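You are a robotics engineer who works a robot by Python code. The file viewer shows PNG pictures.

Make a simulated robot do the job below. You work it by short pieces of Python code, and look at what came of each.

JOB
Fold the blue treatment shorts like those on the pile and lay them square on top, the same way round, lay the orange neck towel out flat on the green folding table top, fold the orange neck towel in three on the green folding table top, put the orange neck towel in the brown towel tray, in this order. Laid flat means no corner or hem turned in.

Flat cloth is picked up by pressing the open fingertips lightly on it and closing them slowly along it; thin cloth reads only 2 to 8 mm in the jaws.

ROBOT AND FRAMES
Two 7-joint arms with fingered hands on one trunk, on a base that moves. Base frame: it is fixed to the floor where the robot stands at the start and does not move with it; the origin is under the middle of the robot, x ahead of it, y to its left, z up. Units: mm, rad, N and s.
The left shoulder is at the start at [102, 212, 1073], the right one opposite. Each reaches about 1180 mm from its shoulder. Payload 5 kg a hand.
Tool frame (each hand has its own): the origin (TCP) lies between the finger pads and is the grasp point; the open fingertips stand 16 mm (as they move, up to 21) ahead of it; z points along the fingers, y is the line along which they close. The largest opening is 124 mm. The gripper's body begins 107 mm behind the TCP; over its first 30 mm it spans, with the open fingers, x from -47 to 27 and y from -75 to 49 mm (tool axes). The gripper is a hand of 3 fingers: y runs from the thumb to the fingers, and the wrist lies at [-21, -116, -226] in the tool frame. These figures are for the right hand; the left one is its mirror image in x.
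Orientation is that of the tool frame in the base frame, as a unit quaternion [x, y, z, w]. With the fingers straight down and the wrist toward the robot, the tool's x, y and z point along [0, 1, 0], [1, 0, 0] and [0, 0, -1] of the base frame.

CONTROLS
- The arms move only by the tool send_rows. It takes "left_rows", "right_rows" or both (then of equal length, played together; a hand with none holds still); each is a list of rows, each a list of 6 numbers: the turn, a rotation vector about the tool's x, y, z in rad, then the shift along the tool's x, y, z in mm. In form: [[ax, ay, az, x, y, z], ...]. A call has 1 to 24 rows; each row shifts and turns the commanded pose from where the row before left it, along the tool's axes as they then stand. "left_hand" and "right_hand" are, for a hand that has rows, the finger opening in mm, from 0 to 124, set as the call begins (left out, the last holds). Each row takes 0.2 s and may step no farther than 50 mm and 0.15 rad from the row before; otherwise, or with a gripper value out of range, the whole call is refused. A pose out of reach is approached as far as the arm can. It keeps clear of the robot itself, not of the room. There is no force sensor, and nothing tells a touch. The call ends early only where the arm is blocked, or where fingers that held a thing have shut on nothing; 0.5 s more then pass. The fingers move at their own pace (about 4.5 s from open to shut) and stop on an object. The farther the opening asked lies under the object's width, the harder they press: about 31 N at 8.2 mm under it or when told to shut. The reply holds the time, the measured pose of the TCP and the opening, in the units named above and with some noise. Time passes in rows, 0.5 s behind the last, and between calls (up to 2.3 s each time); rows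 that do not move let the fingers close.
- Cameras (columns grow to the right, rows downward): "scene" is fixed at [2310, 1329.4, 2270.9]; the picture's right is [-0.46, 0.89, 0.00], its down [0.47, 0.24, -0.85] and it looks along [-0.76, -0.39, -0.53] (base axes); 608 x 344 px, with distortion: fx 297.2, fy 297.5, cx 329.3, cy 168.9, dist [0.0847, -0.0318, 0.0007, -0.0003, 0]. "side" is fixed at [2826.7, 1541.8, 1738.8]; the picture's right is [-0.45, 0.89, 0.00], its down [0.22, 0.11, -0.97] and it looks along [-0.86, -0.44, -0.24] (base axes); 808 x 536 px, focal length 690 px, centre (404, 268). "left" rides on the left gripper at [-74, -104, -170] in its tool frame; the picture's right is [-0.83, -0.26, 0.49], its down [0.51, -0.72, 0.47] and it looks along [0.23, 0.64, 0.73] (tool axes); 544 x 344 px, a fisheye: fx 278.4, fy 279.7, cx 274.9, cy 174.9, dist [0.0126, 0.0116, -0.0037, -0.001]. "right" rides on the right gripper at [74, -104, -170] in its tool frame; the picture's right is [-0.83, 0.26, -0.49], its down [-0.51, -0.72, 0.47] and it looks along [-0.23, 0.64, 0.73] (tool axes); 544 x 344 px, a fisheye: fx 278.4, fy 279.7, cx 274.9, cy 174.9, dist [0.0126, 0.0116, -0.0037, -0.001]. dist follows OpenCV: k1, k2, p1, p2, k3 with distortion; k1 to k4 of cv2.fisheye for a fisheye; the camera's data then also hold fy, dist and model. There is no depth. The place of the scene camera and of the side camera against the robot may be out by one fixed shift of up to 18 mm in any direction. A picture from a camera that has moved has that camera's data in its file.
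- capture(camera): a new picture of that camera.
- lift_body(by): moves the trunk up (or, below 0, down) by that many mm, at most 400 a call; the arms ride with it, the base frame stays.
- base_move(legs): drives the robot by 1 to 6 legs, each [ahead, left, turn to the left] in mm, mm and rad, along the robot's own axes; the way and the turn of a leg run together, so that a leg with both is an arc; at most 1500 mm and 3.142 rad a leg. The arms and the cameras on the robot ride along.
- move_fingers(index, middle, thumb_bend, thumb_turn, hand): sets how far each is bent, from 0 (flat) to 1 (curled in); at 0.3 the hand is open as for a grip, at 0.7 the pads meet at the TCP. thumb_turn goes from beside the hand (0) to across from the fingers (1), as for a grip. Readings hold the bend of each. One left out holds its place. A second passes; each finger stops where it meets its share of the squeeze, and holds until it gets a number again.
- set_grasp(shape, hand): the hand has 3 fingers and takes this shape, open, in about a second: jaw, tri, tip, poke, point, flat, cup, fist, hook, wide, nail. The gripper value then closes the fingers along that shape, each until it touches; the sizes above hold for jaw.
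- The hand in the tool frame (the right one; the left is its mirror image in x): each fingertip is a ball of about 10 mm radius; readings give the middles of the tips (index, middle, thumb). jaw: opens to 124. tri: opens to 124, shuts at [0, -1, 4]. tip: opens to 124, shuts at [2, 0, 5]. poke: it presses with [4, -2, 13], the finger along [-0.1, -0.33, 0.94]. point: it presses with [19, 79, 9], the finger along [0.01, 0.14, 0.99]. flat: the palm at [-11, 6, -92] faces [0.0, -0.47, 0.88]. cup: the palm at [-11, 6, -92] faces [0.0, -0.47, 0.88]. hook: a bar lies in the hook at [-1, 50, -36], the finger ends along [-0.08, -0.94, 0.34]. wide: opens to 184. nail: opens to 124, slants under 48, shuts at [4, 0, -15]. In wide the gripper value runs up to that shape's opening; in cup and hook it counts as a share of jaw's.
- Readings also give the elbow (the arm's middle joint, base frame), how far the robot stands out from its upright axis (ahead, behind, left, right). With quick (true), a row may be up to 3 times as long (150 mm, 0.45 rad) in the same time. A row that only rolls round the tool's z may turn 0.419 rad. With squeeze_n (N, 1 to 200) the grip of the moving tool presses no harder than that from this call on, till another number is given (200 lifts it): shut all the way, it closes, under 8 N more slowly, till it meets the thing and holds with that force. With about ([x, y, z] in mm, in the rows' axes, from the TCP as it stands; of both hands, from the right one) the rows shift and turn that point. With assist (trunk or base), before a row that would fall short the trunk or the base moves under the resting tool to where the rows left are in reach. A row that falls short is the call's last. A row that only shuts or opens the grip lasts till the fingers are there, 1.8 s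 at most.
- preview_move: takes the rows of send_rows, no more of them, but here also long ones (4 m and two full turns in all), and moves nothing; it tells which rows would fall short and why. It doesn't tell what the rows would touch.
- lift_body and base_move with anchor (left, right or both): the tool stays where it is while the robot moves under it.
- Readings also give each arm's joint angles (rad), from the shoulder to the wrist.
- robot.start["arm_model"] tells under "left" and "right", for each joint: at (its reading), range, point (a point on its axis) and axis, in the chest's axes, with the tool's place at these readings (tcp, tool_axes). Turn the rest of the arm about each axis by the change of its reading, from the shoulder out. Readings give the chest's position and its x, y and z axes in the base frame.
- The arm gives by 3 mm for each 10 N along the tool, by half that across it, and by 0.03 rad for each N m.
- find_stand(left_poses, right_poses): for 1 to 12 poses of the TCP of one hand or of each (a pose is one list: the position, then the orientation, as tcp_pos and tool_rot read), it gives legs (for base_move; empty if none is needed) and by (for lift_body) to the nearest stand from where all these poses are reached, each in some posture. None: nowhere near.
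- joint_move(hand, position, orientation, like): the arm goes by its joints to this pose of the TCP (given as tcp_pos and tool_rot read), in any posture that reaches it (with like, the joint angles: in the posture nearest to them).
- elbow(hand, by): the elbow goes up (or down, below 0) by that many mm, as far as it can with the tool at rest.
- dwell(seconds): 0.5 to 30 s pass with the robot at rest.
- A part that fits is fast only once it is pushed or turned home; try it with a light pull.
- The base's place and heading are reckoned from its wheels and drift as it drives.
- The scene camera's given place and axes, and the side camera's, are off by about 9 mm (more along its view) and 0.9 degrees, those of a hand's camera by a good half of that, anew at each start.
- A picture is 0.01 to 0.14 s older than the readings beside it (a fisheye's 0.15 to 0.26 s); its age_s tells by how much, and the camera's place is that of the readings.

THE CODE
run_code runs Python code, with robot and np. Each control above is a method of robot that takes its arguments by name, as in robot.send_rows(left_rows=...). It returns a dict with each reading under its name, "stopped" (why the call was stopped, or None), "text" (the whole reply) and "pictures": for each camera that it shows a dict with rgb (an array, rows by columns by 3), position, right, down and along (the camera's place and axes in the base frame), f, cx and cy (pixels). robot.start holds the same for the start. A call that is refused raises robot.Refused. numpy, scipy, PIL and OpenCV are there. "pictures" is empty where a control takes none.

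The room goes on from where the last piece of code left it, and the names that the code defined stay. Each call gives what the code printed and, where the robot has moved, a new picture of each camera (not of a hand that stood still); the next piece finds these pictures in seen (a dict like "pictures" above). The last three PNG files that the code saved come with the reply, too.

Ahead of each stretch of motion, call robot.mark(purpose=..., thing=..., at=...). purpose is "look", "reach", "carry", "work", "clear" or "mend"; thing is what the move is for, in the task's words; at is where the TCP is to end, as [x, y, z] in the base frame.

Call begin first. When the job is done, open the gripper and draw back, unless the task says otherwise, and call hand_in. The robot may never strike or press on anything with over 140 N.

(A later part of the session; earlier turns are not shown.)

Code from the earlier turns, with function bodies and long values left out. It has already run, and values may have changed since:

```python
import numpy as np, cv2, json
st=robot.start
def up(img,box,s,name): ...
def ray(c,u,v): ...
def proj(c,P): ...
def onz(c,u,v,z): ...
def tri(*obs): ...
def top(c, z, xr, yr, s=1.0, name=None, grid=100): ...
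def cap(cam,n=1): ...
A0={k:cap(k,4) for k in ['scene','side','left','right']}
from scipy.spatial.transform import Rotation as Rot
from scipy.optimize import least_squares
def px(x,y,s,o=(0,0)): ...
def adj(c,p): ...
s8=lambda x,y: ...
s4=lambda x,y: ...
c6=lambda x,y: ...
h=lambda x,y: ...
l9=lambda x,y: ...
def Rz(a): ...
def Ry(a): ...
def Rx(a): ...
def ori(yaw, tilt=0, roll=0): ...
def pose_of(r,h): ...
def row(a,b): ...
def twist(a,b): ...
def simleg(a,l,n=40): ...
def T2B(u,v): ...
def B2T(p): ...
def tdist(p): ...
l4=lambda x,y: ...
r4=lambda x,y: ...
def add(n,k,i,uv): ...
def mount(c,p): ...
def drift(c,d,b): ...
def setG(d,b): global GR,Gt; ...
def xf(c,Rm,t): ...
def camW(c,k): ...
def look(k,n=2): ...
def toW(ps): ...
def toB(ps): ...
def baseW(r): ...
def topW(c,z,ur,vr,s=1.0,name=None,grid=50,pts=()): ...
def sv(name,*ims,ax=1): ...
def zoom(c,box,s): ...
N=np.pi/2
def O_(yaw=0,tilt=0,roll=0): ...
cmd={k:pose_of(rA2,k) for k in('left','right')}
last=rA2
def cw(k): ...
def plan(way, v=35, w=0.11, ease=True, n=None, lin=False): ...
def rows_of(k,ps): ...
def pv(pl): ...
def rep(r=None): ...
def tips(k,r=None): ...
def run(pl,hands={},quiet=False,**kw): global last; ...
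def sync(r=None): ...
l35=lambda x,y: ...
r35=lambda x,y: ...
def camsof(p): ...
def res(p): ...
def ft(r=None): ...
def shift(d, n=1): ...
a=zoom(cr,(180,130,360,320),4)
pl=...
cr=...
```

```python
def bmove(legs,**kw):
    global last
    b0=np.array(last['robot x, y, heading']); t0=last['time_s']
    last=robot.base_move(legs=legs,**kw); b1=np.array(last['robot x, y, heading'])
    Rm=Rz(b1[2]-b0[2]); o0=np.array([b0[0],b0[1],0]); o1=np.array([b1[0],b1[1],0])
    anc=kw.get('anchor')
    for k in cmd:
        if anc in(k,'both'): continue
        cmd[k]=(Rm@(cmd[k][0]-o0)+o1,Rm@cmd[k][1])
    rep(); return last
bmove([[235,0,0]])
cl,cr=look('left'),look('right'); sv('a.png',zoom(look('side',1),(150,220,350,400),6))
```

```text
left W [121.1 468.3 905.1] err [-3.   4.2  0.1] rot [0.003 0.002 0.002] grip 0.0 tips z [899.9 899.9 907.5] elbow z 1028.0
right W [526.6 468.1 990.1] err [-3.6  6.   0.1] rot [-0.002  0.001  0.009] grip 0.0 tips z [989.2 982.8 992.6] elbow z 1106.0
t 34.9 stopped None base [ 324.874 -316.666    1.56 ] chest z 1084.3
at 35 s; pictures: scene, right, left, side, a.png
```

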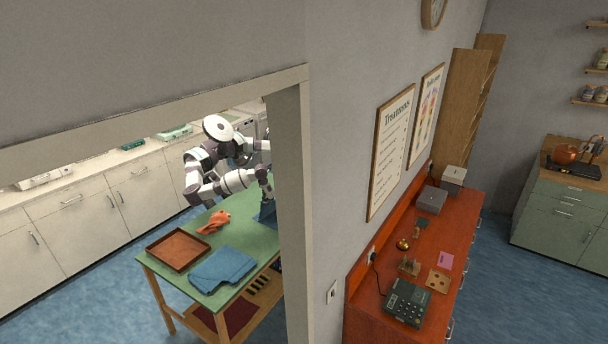

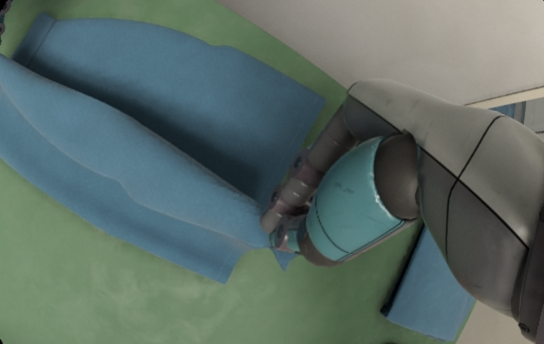

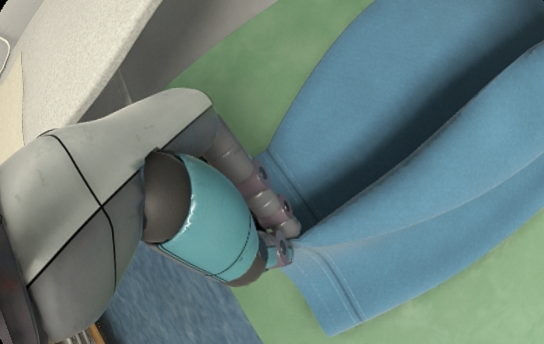

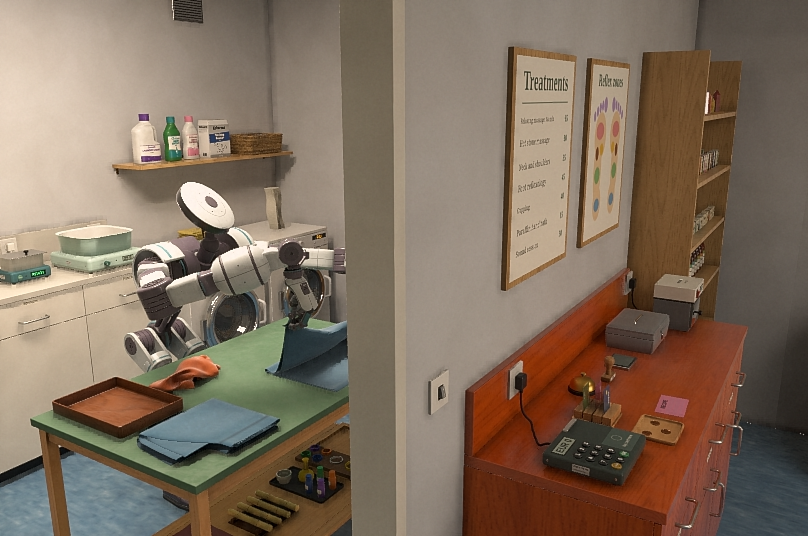

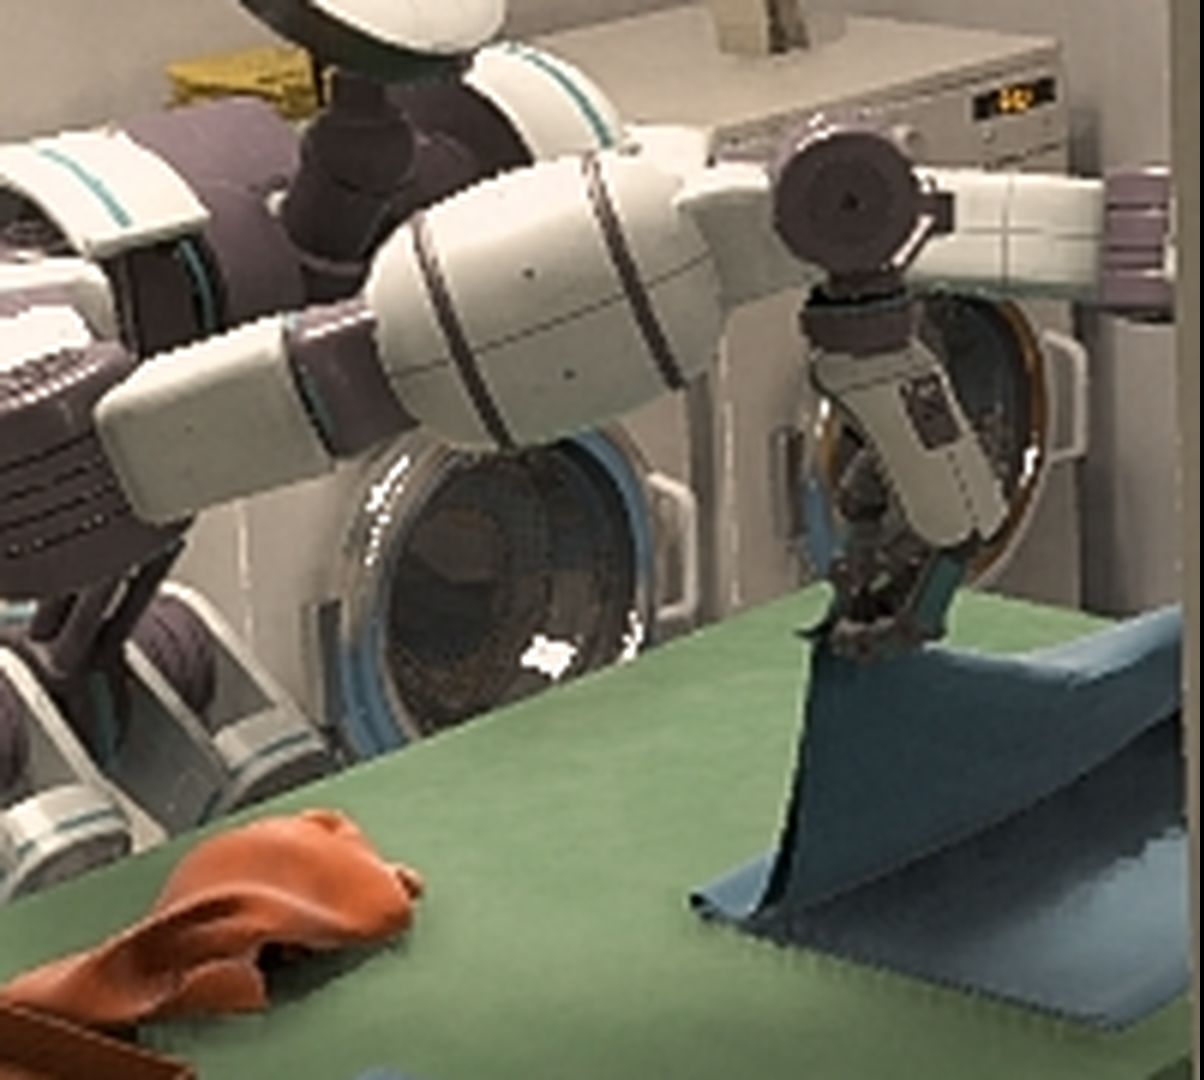

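```python
sync(); 
sv('a.png',topW(cl,803,(0,650),(250,720),1.25),topW(cr,803,(0,650),(250,720),1.25))
for t in (-.7,-.9,-1.1):
    pl=plan({'left':[((119,500,875),O_(0,t)),((118,515,835),O_(0,t))],'right':[((527,560,920),O_(0,t)),((528,612,835),O_(0,t))]},v=22,w=.07); pv(pl)
```

```text
12 rows: every row is in reach
12 rows: right hand would fall short: row 11 (row 11: joint 7 at its end (1 is at the shoulder); short by 8.0 mm and 0.0 rad; the last pose is in reach with the trunk moved by -50.0 mm; with assist the robot looks for a place from which the rows are in reach)
15 rows: right hand would fall short: row 10, 11, 12, 13, 14 (row 10: joint 6, 7 at its end (1 is at the shoulder); short by 17.0 mm and 0.017 rad; no clear posture reaches the last pose from here; it does with the base 100.0 mm ahead and 0.0 to the left and the trunk moved by -150.0; it does with the tool turned by [0.524, -0.052, 0.0] rad about the base axes; with assist the robot looks for a place from which the rows are in reach)
at 35 s; pictures: scene, side, a.png
```

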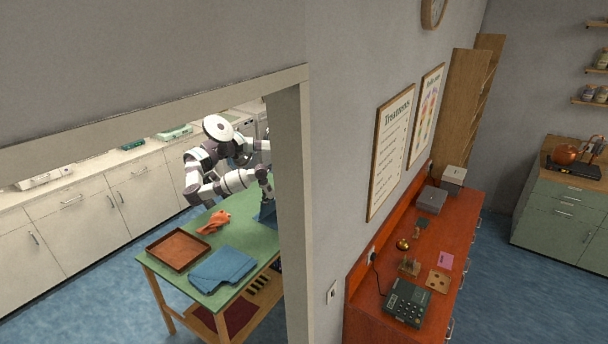

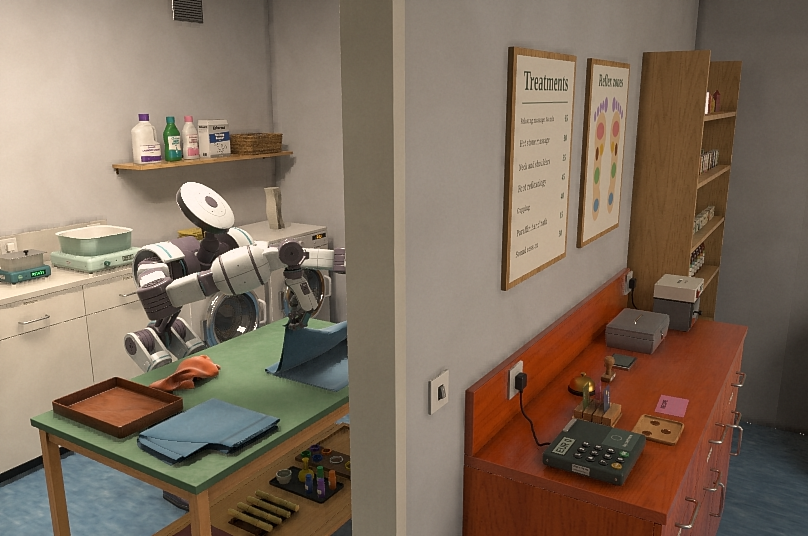

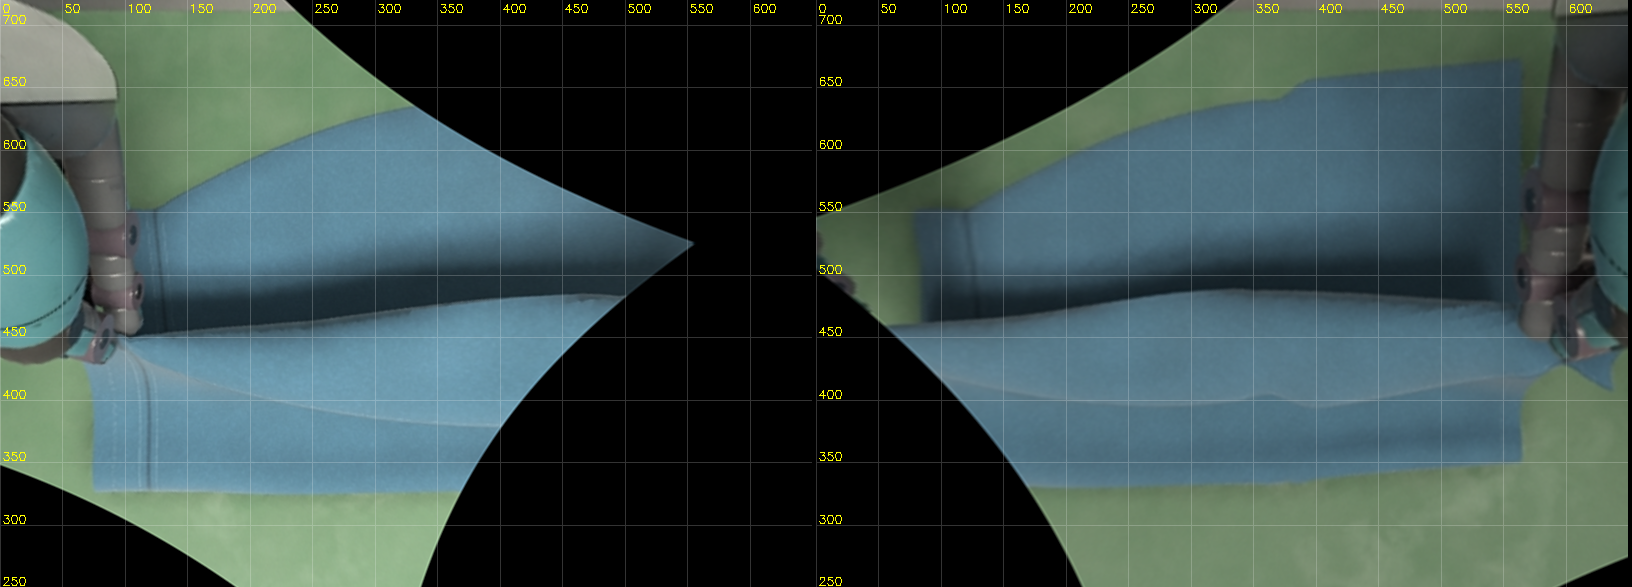

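```python
pl=plan({'left':[((120,500,885),O_(0,-.7)),((119,526,845),O_(0,-.8))],'right':[((527,555,930),O_(0,-.7)),((528,606,850),O_(0,-.8))]},v=20,w=.07)
if pv(pl):
    run(pl); ft()
    cl,cr=look('left'),look('right'); sv('a.png',topW(cl,808,(0,650),(250,720),1.25),topW(cr,808,(0,650),(250,720),1.25))
```

```text
12 rows: every row is in reach
left W [119.1 526.7 844. ] err [ 0.1  0.7 -1. ] rot [0.004 0.    0.   ] grip 0.0 tips z [838.1 838.9 849.2] elbow z 1025.0
right W [527.2 606.1 849.6] err [-0.8  0.1 -0.4] rot [-0.002  0.001  0.002] grip 0.0 tips z [849.7 842.2 854.5] elbow z 1066.0
t 37.7 stopped None base [ 324.956 -316.458    1.56 ] chest z 1083.8
left [[-9.3, 3.0, 5.3], [14.9, 3.1, 4.2], [3.1, -11.2, 4.0]] [0.7, 0.72, 0.7, 1.0]
right [[8.4, -2.8, 2.8], [-15.6, 4.7, 5.7], [-4.5, -9.7, 3.0]] [0.72, 0.71, 0.7, 1.0]
at 38 s; pictures: scene, right, left, side, a.png
```

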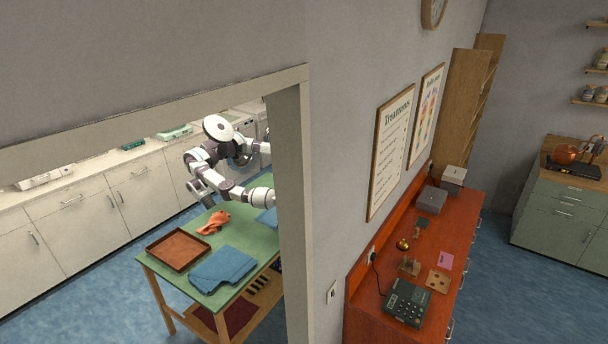

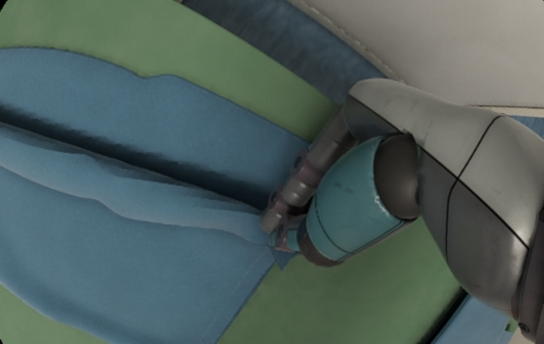

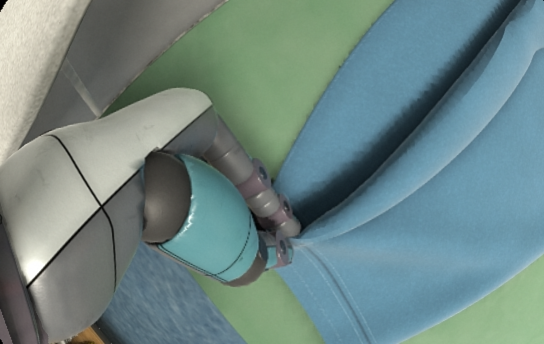

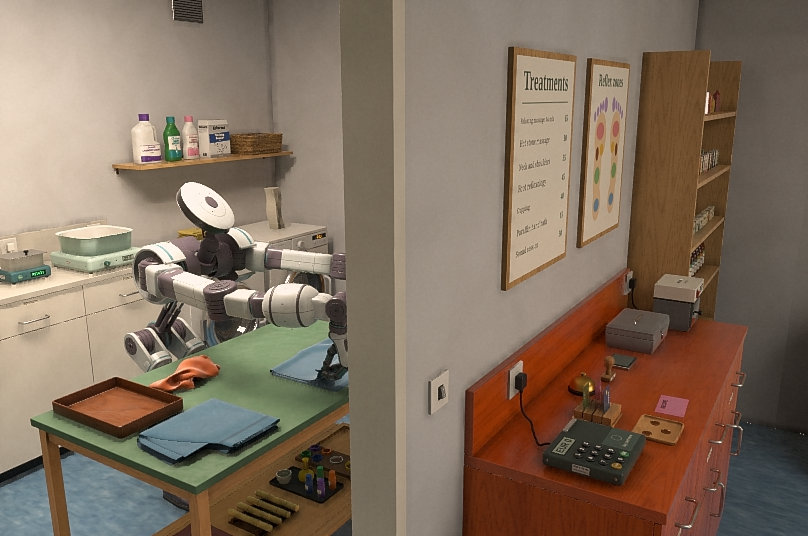

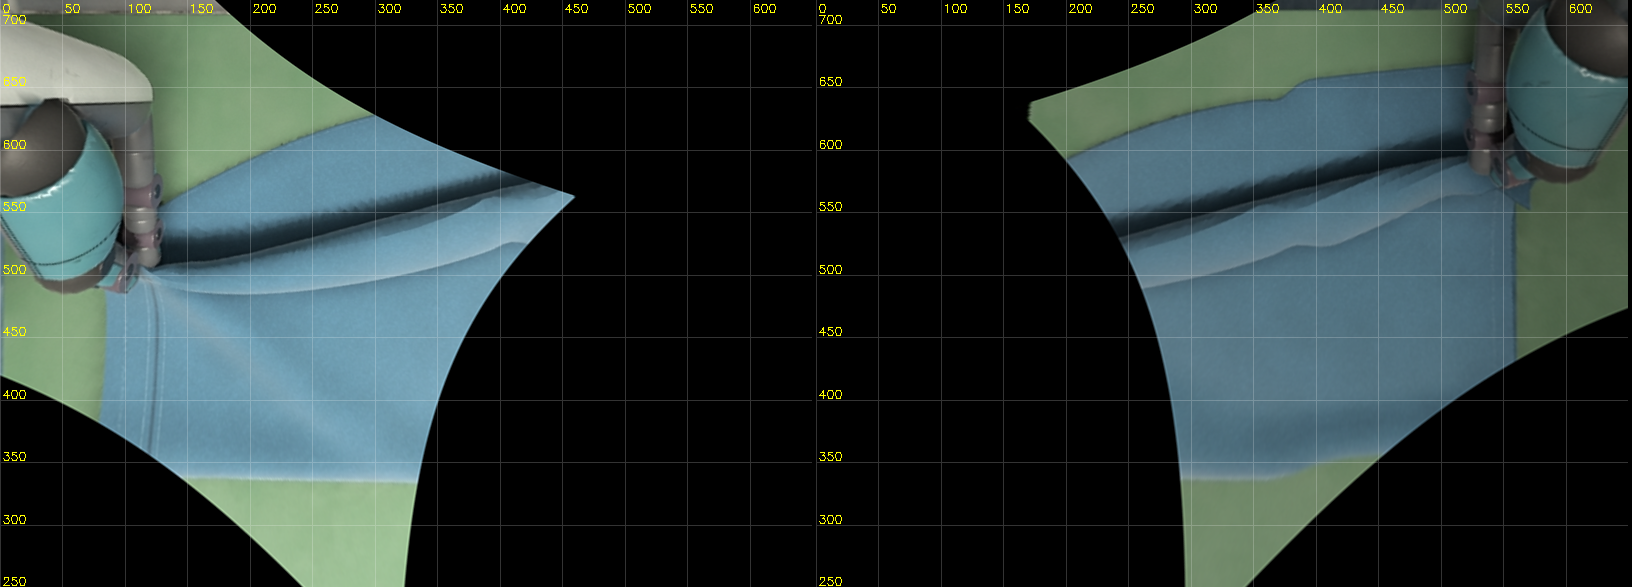

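```python
pl=plan({'left':[((118,547,835),O_(0,-.8))],'right':[((529,629,835),O_(0,-.8))]},v=10)
pv(pl); run(pl)
cl,cr=look('left'),look('right'); a=np.hstack([topW(cl,808,(0,650),(250,720),1.25),topW(cr,808,(0,650),(250,720),1.25)])
sv('a.png',a)
```

```text
5 rows: every row is in reach
left W [117.6 547.5 833.8] err [-0.4  0.5 -1.2] rot [0.004 0.    0.   ] grip 0.0 tips z [827.9 828.7 839. ] elbow z 1024.9
right W [528.8 627.8 833.9] err [-0.2 -1.2 -1.1] rot [ 0.003 -0.002  0.001] grip 0.0 tips z [833.9 826.6 838.8] elbow z 1070.1
t 39.2 stopped None base [ 324.956 -316.458    1.56 ] chest z 1083.8
at 39 s; pictures: scene, right, left, side, a.png
```

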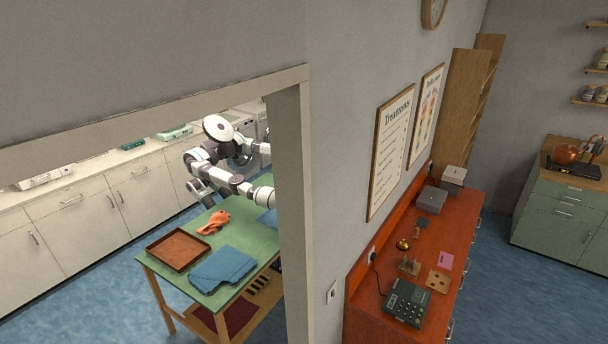

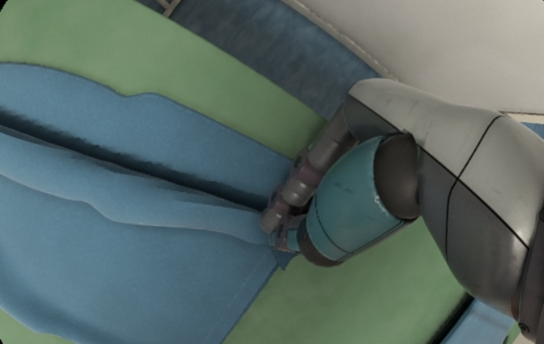

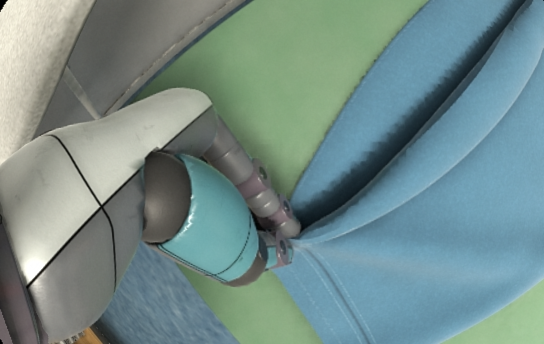

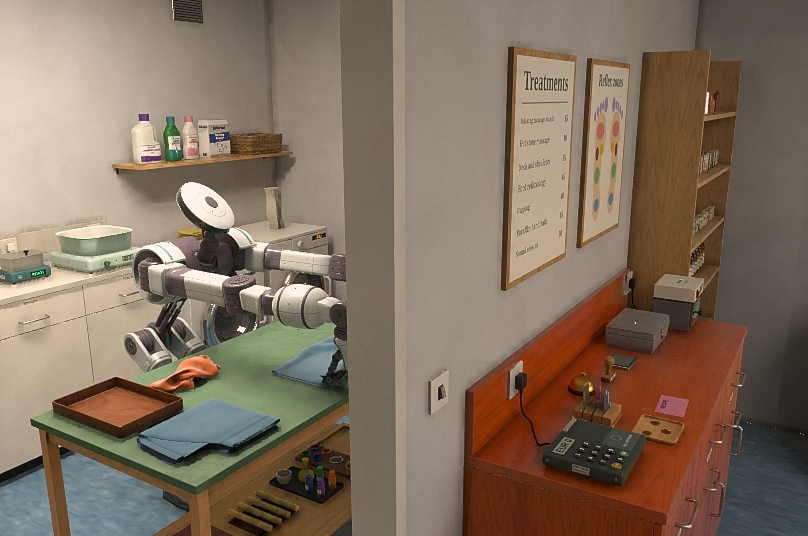

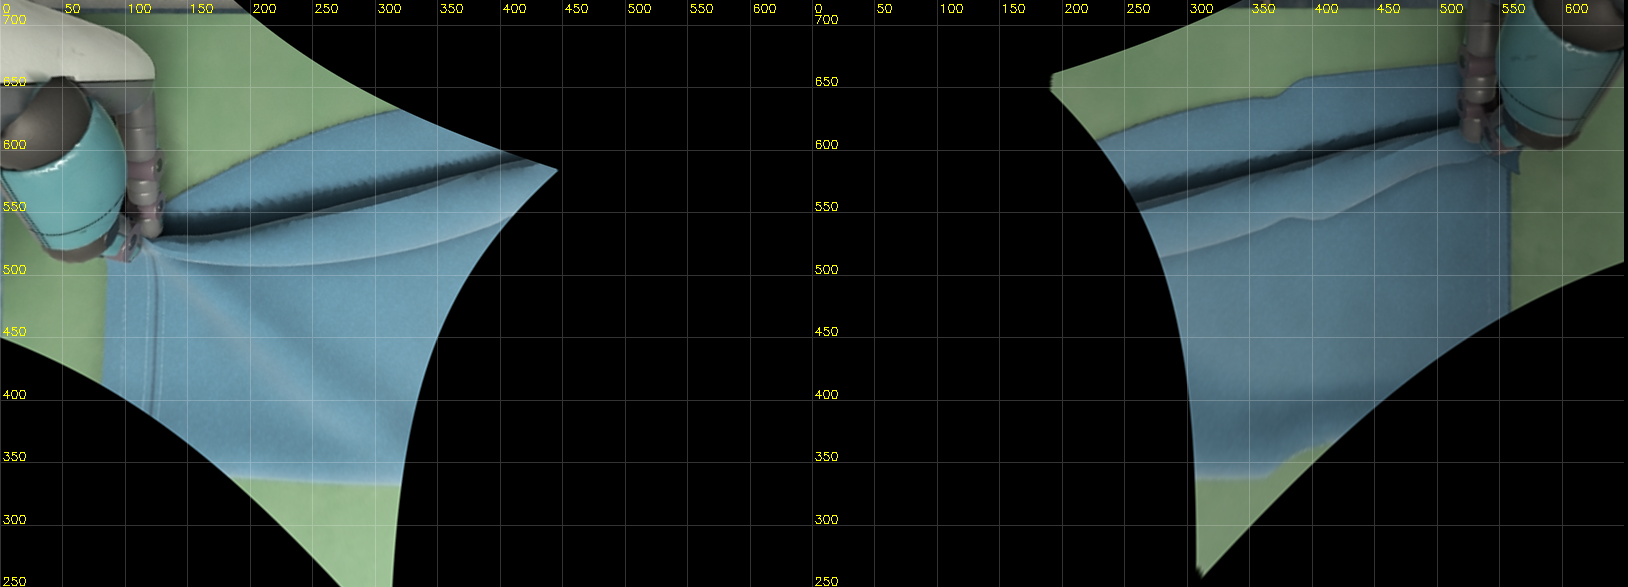

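```python
robot.mark(purpose='clear',thing='blue treatment shorts',at=list(toB(((529,650,930),np.eye(3)))[0]))
p1=shift({'left':(0,6,6),'right':(0,6,6)},6)
old=dict(cmd)
for k in p1: cmd[k]=toB(p1[k][-1])
p2=plan({'left':[((118,580,856),O_(0,-.7)),((130,590,940),O_(0,-.3))],'right':[((529,662,856),O_(0,-.66)),((520,665,940),O_(0,-.3))]},v=25,w=.09,ease=(False,True))
cmd.update(old); pl={k:p1[k]+p2[k] for k in p1}
if pv(pl):
    run(pl,{'left':40,'right':40})
    cl,cr=look('left'),look('right'); sv('a.png',topW(cl,808,(0,650),(250,720),1.25),topW(cr,808,(0,650),(250,720),1.25))
```

```text
14 rows: right hand would fall short: row 1, 6 (row 1: joint 7 at its end (1 is at the shoulder); short by 3.0 mm and 0.0 rad; another posture of the arm reaches the last pose; with assist the robot looks for a place from which the rows are in reach)
at 39 s; pictures: scene, side
```

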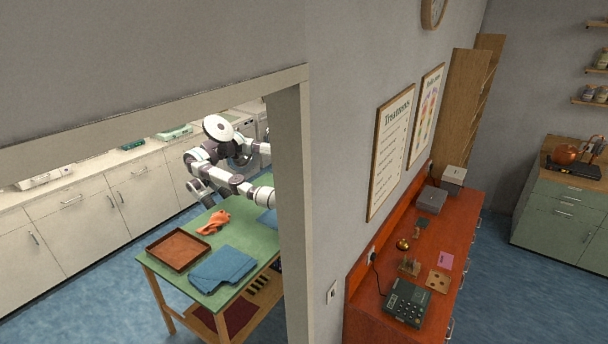

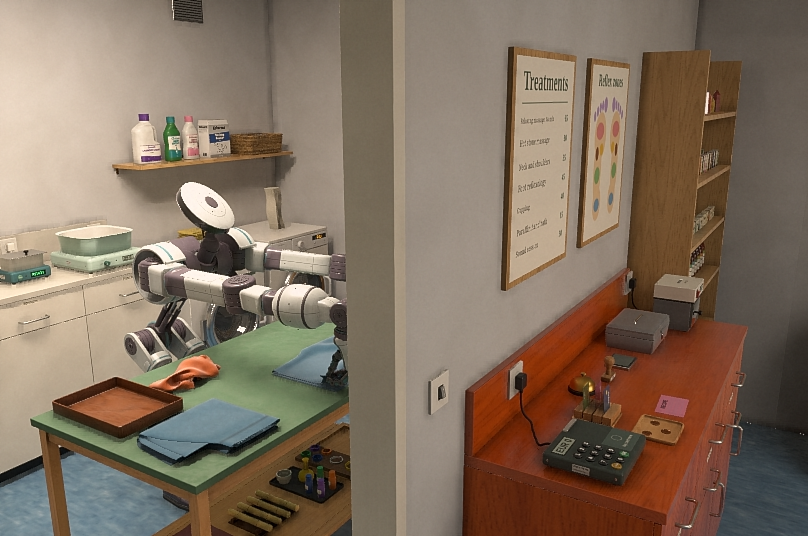

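```python
def chain(*segs):
    # segs: functions giving plans, each starting where the last ended
    old=dict(cmd); out={}
    try:
        for f in segs:
            p=f(); n=len(next(iter(p.values()))); n0=max([len(v) for v in out.values()] or [0])
            for k in set(out)|set(p):
                if k not in out: out[k]=[toW(old[k])]*n0
                out[k]+=p[k] if k in p else [cw(k)]*n
            for k in p: cmd[k]=toB(p[k][-1])
    finally: cmd.update(old)
    return out
pl=chain(lambda:plan({'left':[((118,552,842),O_(0,-.72))],'right':[((529,634,842),O_(0,-.68))]},n=6,ease=False),
 lambda:plan({'left':[((118,580,856),O_(0,-.62)),((130,590,940),O_(0,-.3))],'right':[((529,660,856),O_(0,-.58)),((520,665,940),O_(0,-.3))]},v=25,w=.09,ease=(False,True)))
if pv(pl):
    run(pl,{'left':40,'right':40})
    cl,cr=look('left'),look('right'); sv('a.png',topW(cl,808,(0,650),(250,720),1.25),topW(cr,808,(0,650),(250,720),1.25))
```

```text
13 rows: every row is in reach
left W [130.  590.1 939.7] err [ 0.   0.1 -0.3] rot [-0.001 -0.001 -0.002] grip 40.7 tips z [925.6 925.7 945. ] elbow z 1068.0
right W [519.9 665.2 939.5] err [-0.1  0.2 -0.5] rot [-0.001 -0.002  0.005] grip 39.6 tips z [925.9 925.7 945.4] elbow z 1126.0
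t 42.3 stopped None base [ 324.956 -316.458    1.56 ] chest z 1084.3
at 42 s; pictures: scene, right, left, side, a.png
```

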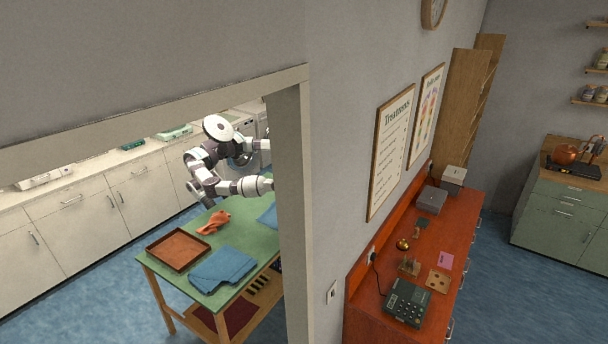

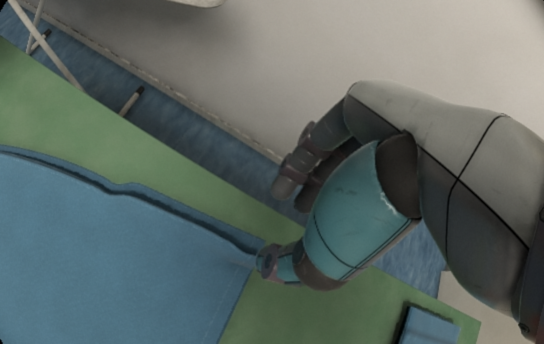

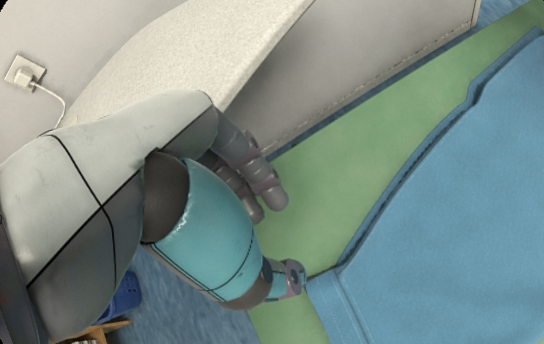

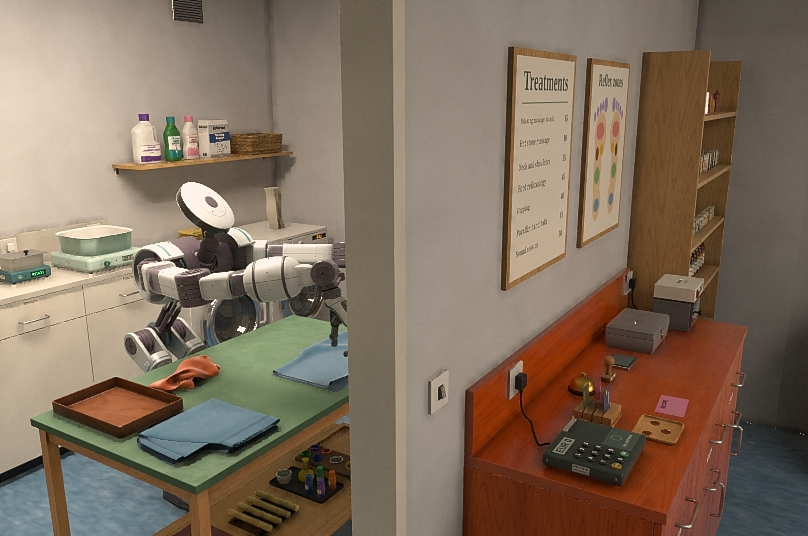

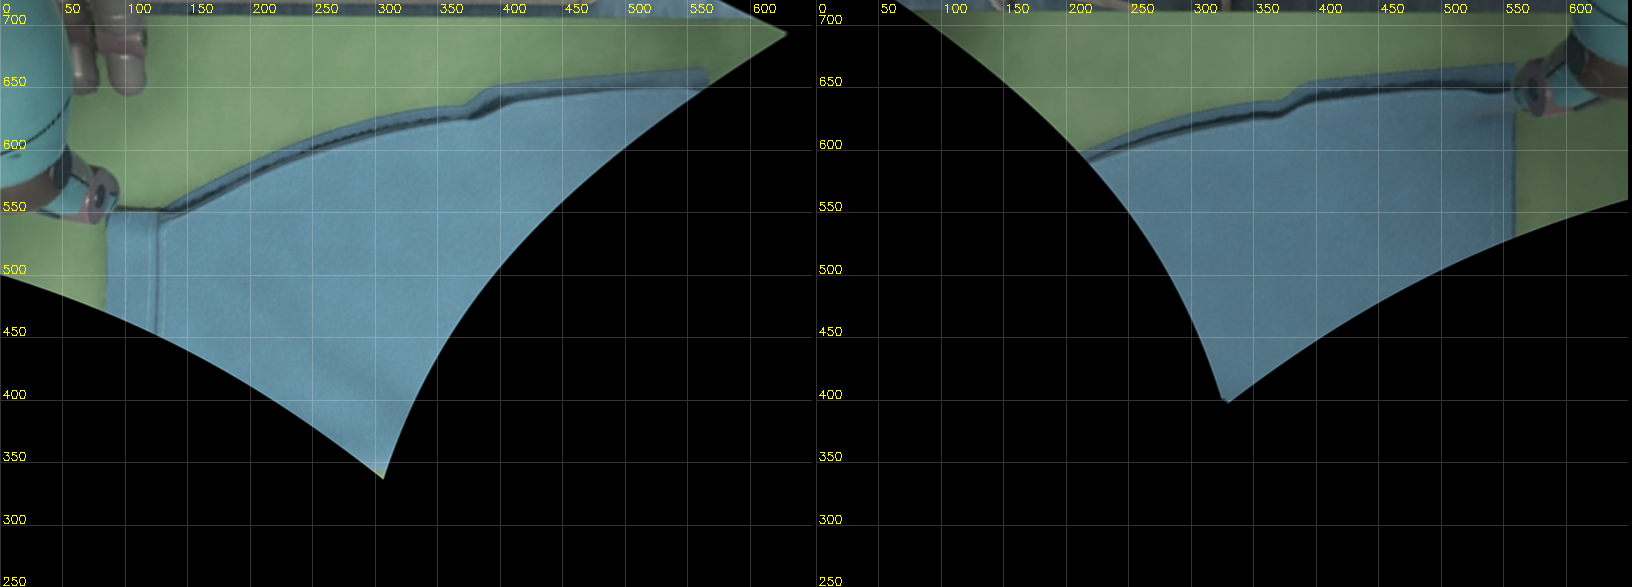

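```python
cs,cc=camW(A0['side'],'side'),camW(A0['scene'],'scene')
sv('a.png',topW(cs,826,(800,1200),(360,720),2),topW(cc,826,(800,1200),(360,720),2))
from contextlib import contextmanager
@contextmanager
def at_stand(u,v,hd):
    global GR,Gt
    old=(GR,Gt); b=last['robot x, y, heading']
    GR=Rz(N+hd-b[2]); Gt=np.array([u,v,0])-GR@np.array([b[0],b[1],0])
    try: yield
    finally: GR,Gt=old
for stand in [(325,-316,0),(560,-300,.3),(650,-300,.5),(750,-300,.7),(650,-300,.8)]:
    with at_stand(*stand):
        print(stand,cw('left')[0].round(),cw('right')[0].round())
        pl=plan({'left':[((362,394,900),O_(N,0,0)),((362,394,815),O_(N)),((362,394,1150),O_(N))],'right':[((362,600,900),O_(N,0,0)),((362,600,815),O_(N)),((362,600,1150),O_(N))]}); pv(pl)
```

```text
(325, -316, 0) [120. 588. 940.] [510. 667. 940.]
29 rows: left hand would fall short: row 23, 24 (row 23: joint 1, 6 at its end (1 is at the shoulder); short by 8.0 mm and 0.0 rad; the last pose is in reach with the trunk moved by 50.0 mm; with assist the robot looks for a place from which the rows are in reach) | right hand would fall short: row 6, 7, 8, 9, 10, 11, 12, 13, 14, 15, 16, 17, 18, 19, 20, 21, 22, 23, 24 (row 6: joint 7 at its end (1 is at the shoulder); short by 14.0 mm and 0.105 rad; another posture of the arm reaches the last pose; with assist the robot looks for a place from which the rows are in reach)
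(560, -300, 0.3) [ 97. 503. 940.] [446. 694. 940.]
26 rows: right hand would fall short: row 7, 8, 9, 10, 11, 12, 13, 14, 15, 16, 17, 18, 19, 20, 21, 22, 23, 24 (row 7: joint 7 at its end (1 is at the shoulder); short by 19.0 mm and 0.175 rad; another posture of the arm reaches the last pose; with assist the robot looks for a place from which the rows are in reach)
(650, -300, 0.5) [ 37. 396. 940.] [340. 652. 940.]
26 rows: right hand would fall short: row 7, 8, 9, 10, 11, 12, 13, 14, 15, 16, 17, 18, 19, 20, 21, 22, 23, 24 (row 7: joint 7 at its end (1 is at the shoulder); short by 6.0 mm and 0.087 rad; another posture of the arm reaches the last pose; with assist the robot looks for a place from which the rows are in reach)
(750, -300, 0.7) [ 11. 260. 940.] [258. 571. 940.]
26 rows: right hand would fall short: row 8, 9, 10, 11, 12, 13, 14, 15, 16, 17, 18, 19, 20, 21, 22, 23, 24 (row 8: joint 7 at its end (1 is at the shoulder); short by 11.0 mm and 0.087 rad; another posture of the arm reaches the last pose; with assist the robot looks for a place from which the rows are in reach)
(650, -300, 0.8) [-141.  183.  940.] [ 73. 518. 940.]
31 rows: left hand would fall short: row 13, 18, 19, 20, 21, 22, 23 (row 13: the arm would meet the other arm; short by 9.0 mm and 0.035 rad; the last pose is in reach with the trunk moved by -50.0 mm; with assist the robot looks for a place from which the rows are in reach) | right hand would fall short: row 10, 11, 12, 13, 14, 15, 16, 17, 18, 19, 20, 21, 22, 23, 24 (row 10: joint 7 at its end (1 is at the shoulder); short by 26.0 mm and 0.07 rad; another posture of the arm reaches the last pose; with assist the robot looks for a place from which the rows are in reach)
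at 42 s; pictures: scene, side, a.png
```

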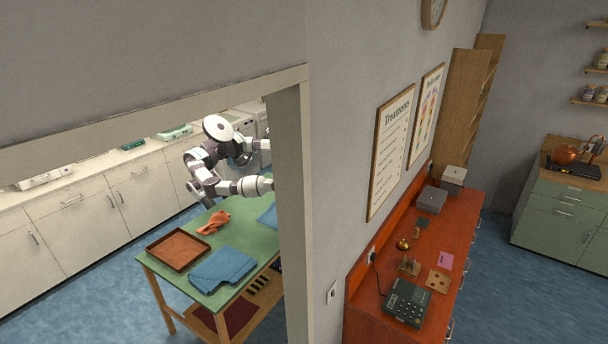

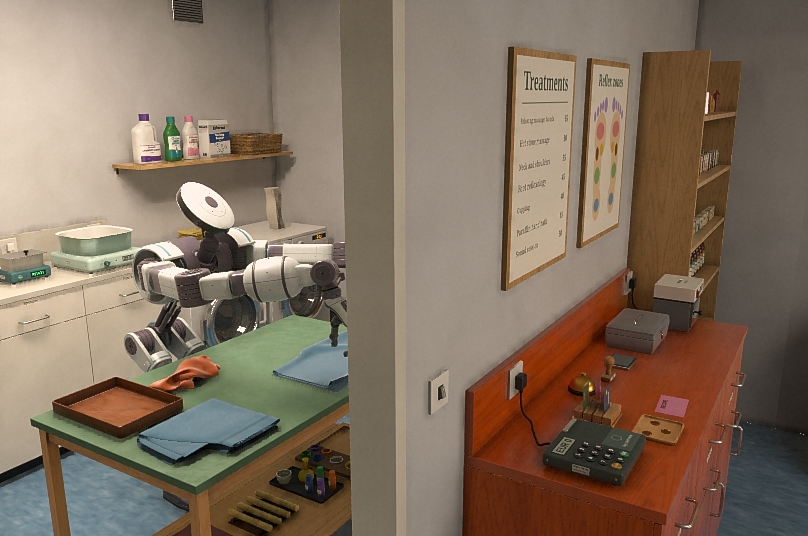

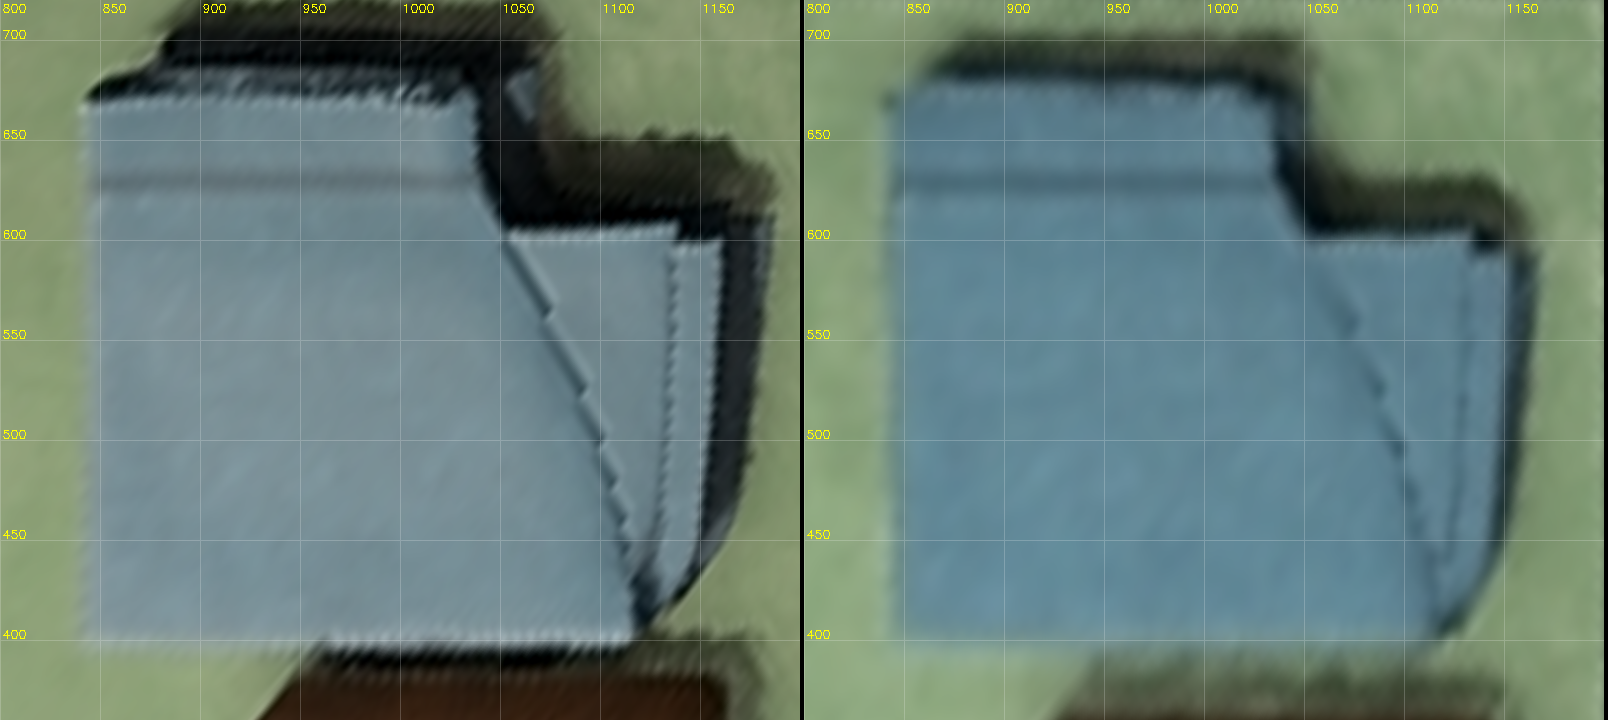

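```python
AM=st['arm_model']
def fk(k,q,allp=False):
    m=AM[k]; Rm=np.eye(3); t=np.zeros(3); pts=[];axs=[]
    for i in range(7):
        a=np.array(m['axis'][i]); a=a/np.linalg.norm(a); p0=np.array(m['point'][i])
        pts.append(Rm@p0+t); axs.append(Rm@a)
        Ri=Rot.from_rotvec(a*(q[i]-m['at'][i])).as_matrix(); ti=p0-Ri@p0
        t=Rm@ti+t; Rm=Rm@Ri
    TA=Rot.from_matrix(np.array(m['tool_axes']).T).as_matrix()
    out=(Rm@np.array(m['tcp'])+t,Rm@TA)
    return (out,np.array(pts),np.array(axs)) if allp else out
def chestW(r=None):
    r=r or last; return toW((np.array(r['chest position']),Rot.from_matrix(np.array(r['chest axes']).T).as_matrix()))
def ik(k,ps,q0,ez=None,r=None):
    cp,cR=chestW(r); tp=cR.T@(np.array(ps[0],float)-cp); tR=cR.T@ps[1]; rg=np.array(AM[k]['range'])
    def f(q):
        (p_,R_),pts,_=fk(k,q,True); e=list(p_-tp)+list(300*Rot.from_matrix(R_@tR.T).as_rotvec())+list(0.5*(q-q0))
        if ez is not None: e.append(0.02*((cR@pts[3]+cp)[2]-ez))
        return e
    s=least_squares(f,np.clip(q0,rg[:,0]+1e-3,rg[:,1]-1e-3),bounds=(rg[:,0],rg[:,1])); pts=fk(k,s.x,True)[1]@cR.T+cp
    return s.x,np.linalg.norm(s.fun[:6]),pts
for k in('left','right'):
    cp,cR=chestW(); f_=fk(k,last[k+'_joint angles']); print(k,last[k+'_joint angles'],cR@f_[0]+cp,cw(k)[0])
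qR=np.array(last['right_joint angles']); qf=qR.copy(); qf[4]+=np.pi; qf[5]*=-1; qf[6]+=np.pi; qL=np.array(last['left_joint angles'])
for stand in [(325,-316,0),(450,-300,0),(560,-300,0),(560,-300,.3),(650,-300,.3),(650,-300,.5),(750,-300,.5)]:
    with at_stand(*stand):
        print(stand)
        for z in(815,1150):
            a=ik('left',((362,394,z),O_(N)),qL,1050); b=ik('right',((362,600,z),O_(N)),qf,1100)
            # least distance between left forearm/wrist and right hand camera / right forearm and left wrist
            from itertools import product
            sl=np.linspace(a[2][3],a[2][5],8); sr=np.linspace(b[2][3],b[2][5],8)
            d=min(np.linalg.norm(x-y) for x,y in product(list(sl)+[a[2][6]],list(sr)+[b[2][6]]))
            print('  ',z,a[0].round(2),round(a[1],1),'|',b[0].round(2),round(b[1],1),'d',round(d),'elb',a[2][3].round(),b[2][3].round())
```

```text
left [2.175, 0.628, -1.246, 1.337, 1.251, -1.588, 0.661] [129.204 589.847 939.105] [130. 590. 940.]
right [2.334, 0.473, -1.527, 0.995, -1.707, 1.41, -2.625] [518.99  665.166 940.423] [520. 665. 940.]
(325, -316, 0)
   815 [ 2.34  0.19 -1.79  1.61  1.57 -2.01  2.95] 0.0 | [ 2.28  0.42 -1.79  1.04  2.31 -1.11 -1.14] 0.0 d 129 elb [  57.  261. 1124.] [ 698.  240. 1094.]
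   1150 [ 2.97  0.11 -1.97  1.41  2.04 -2.01  2.6 ] 12.6 | [ 2.25  0.07 -0.41  0.71  1.21 -1.96 -0.95] 0.0 d 133 elb [  91.  146. 1390.] [ 556.  266. 1123.]
(450, -300, 0)
   815 [ 2.35  0.45 -1.8   1.83  1.5  -2.01  2.91] 0.0 | [ 2.28  0.26 -1.78  1.02  2.26 -1.03 -1.01] 0.0 d 156 elb [  61.  246. 1123.] [ 750.  276. 1094.]
   1150 [ 2.97  0.38 -1.95  1.64  1.94 -2.01  2.59] 24.3 | [ 2.26 -0.08 -0.39  0.69  1.13 -1.89 -0.86] 0.0 d 148 elb [  89.  144. 1375.] [ 606.  279. 1125.]
(560, -300, 0)
   815 [ 2.34  0.67 -1.8   1.93  1.4  -2.01  2.78] 0.0 | [ 2.27  0.05 -1.81  0.85  2.3  -1.02 -0.98] 0.0 d 162 elb [  78.  197. 1115.] [ 761.  284. 1092.]
   1150 [ 2.97  0.59 -1.96  1.74  1.81 -2.01  2.48] 36.1 | [ 2.4  -0.28 -0.27  0.35  0.96 -1.75 -0.95] 0.2 d 132 elb [ 107.  114. 1346.] [ 628.  247. 1191.]
(560, -300, 0.3)
   815 [ 2.29  0.27 -1.73  1.72  1.34 -2.01  2.66] 0.0 | [ 2.28  0.55 -1.78  1.2   2.14 -0.94 -0.8 ] 0.0 d 192 elb [  97.  155. 1103.] [ 812.  335. 1095.]
   1150 [ 2.92  0.2  -1.86  1.51  1.83 -2.01  2.36] 0.1 | [ 2.23  0.27 -0.66  0.93  1.39 -1.78 -0.62] 0.0 d 192 elb [ 156.   68. 1373.] [ 690.  340. 1107.]
(650, -300, 0.3)
   815 [ 2.26  0.43 -1.69  1.77  1.24 -2.01  2.53] 0.0 | [ 2.28  0.37 -1.79  1.05  2.16 -0.93 -0.78] 0.0 d 195 elb [ 122.  113. 1088.] [ 818.  342. 1094.]
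   1150 [ 2.9   0.35 -1.87  1.55  1.73 -2.01  2.26] 0.1 | [ 2.25  0.03 -0.43  0.72  1.08 -1.8  -0.7 ] 0.0 d 180 elb [ 183.   42. 1357.] [ 678.  318. 1122.]
(650, -300, 0.5)
   815 [ 2.22  0.17 -1.65  1.62  1.18 -2.01  2.44] 0.0 | [ 2.29  0.69 -1.78  1.24  2.08 -0.9  -0.69] 0.0 d 205 elb [ 143.   84. 1075.] [ 839.  370. 1096.]
   1150 [ 2.83  0.12 -1.74  1.4   1.67 -2.01  2.18] 0.1 | [ 2.23  0.42 -0.7   0.98  1.41 -1.74 -0.54] 0.0 d 205 elb [ 205.   25. 1343.] [ 722.  368. 1106.]
(750, -300, 0.5)
   815 [ 2.16  0.32 -1.57  1.62  1.04 -2.    2.26] 0.0 | [ 2.28  0.48 -1.8   1.04  2.12 -0.9  -0.69] 0.0 d 206 elb [ 187.   38. 1049.] [ 839.  371. 1095.]
   1150 [ 2.77  0.25 -1.72  1.41  1.54 -2.01  2.05] 0.1 | [ 2.25  0.14 -0.42  0.71  1.03 -1.76 -0.65] 0.0 d 191 elb [ 245.   -0. 1318.] [ 702.  334. 1123.]
at 42 s; pictures: none, as the robot has not moved
```

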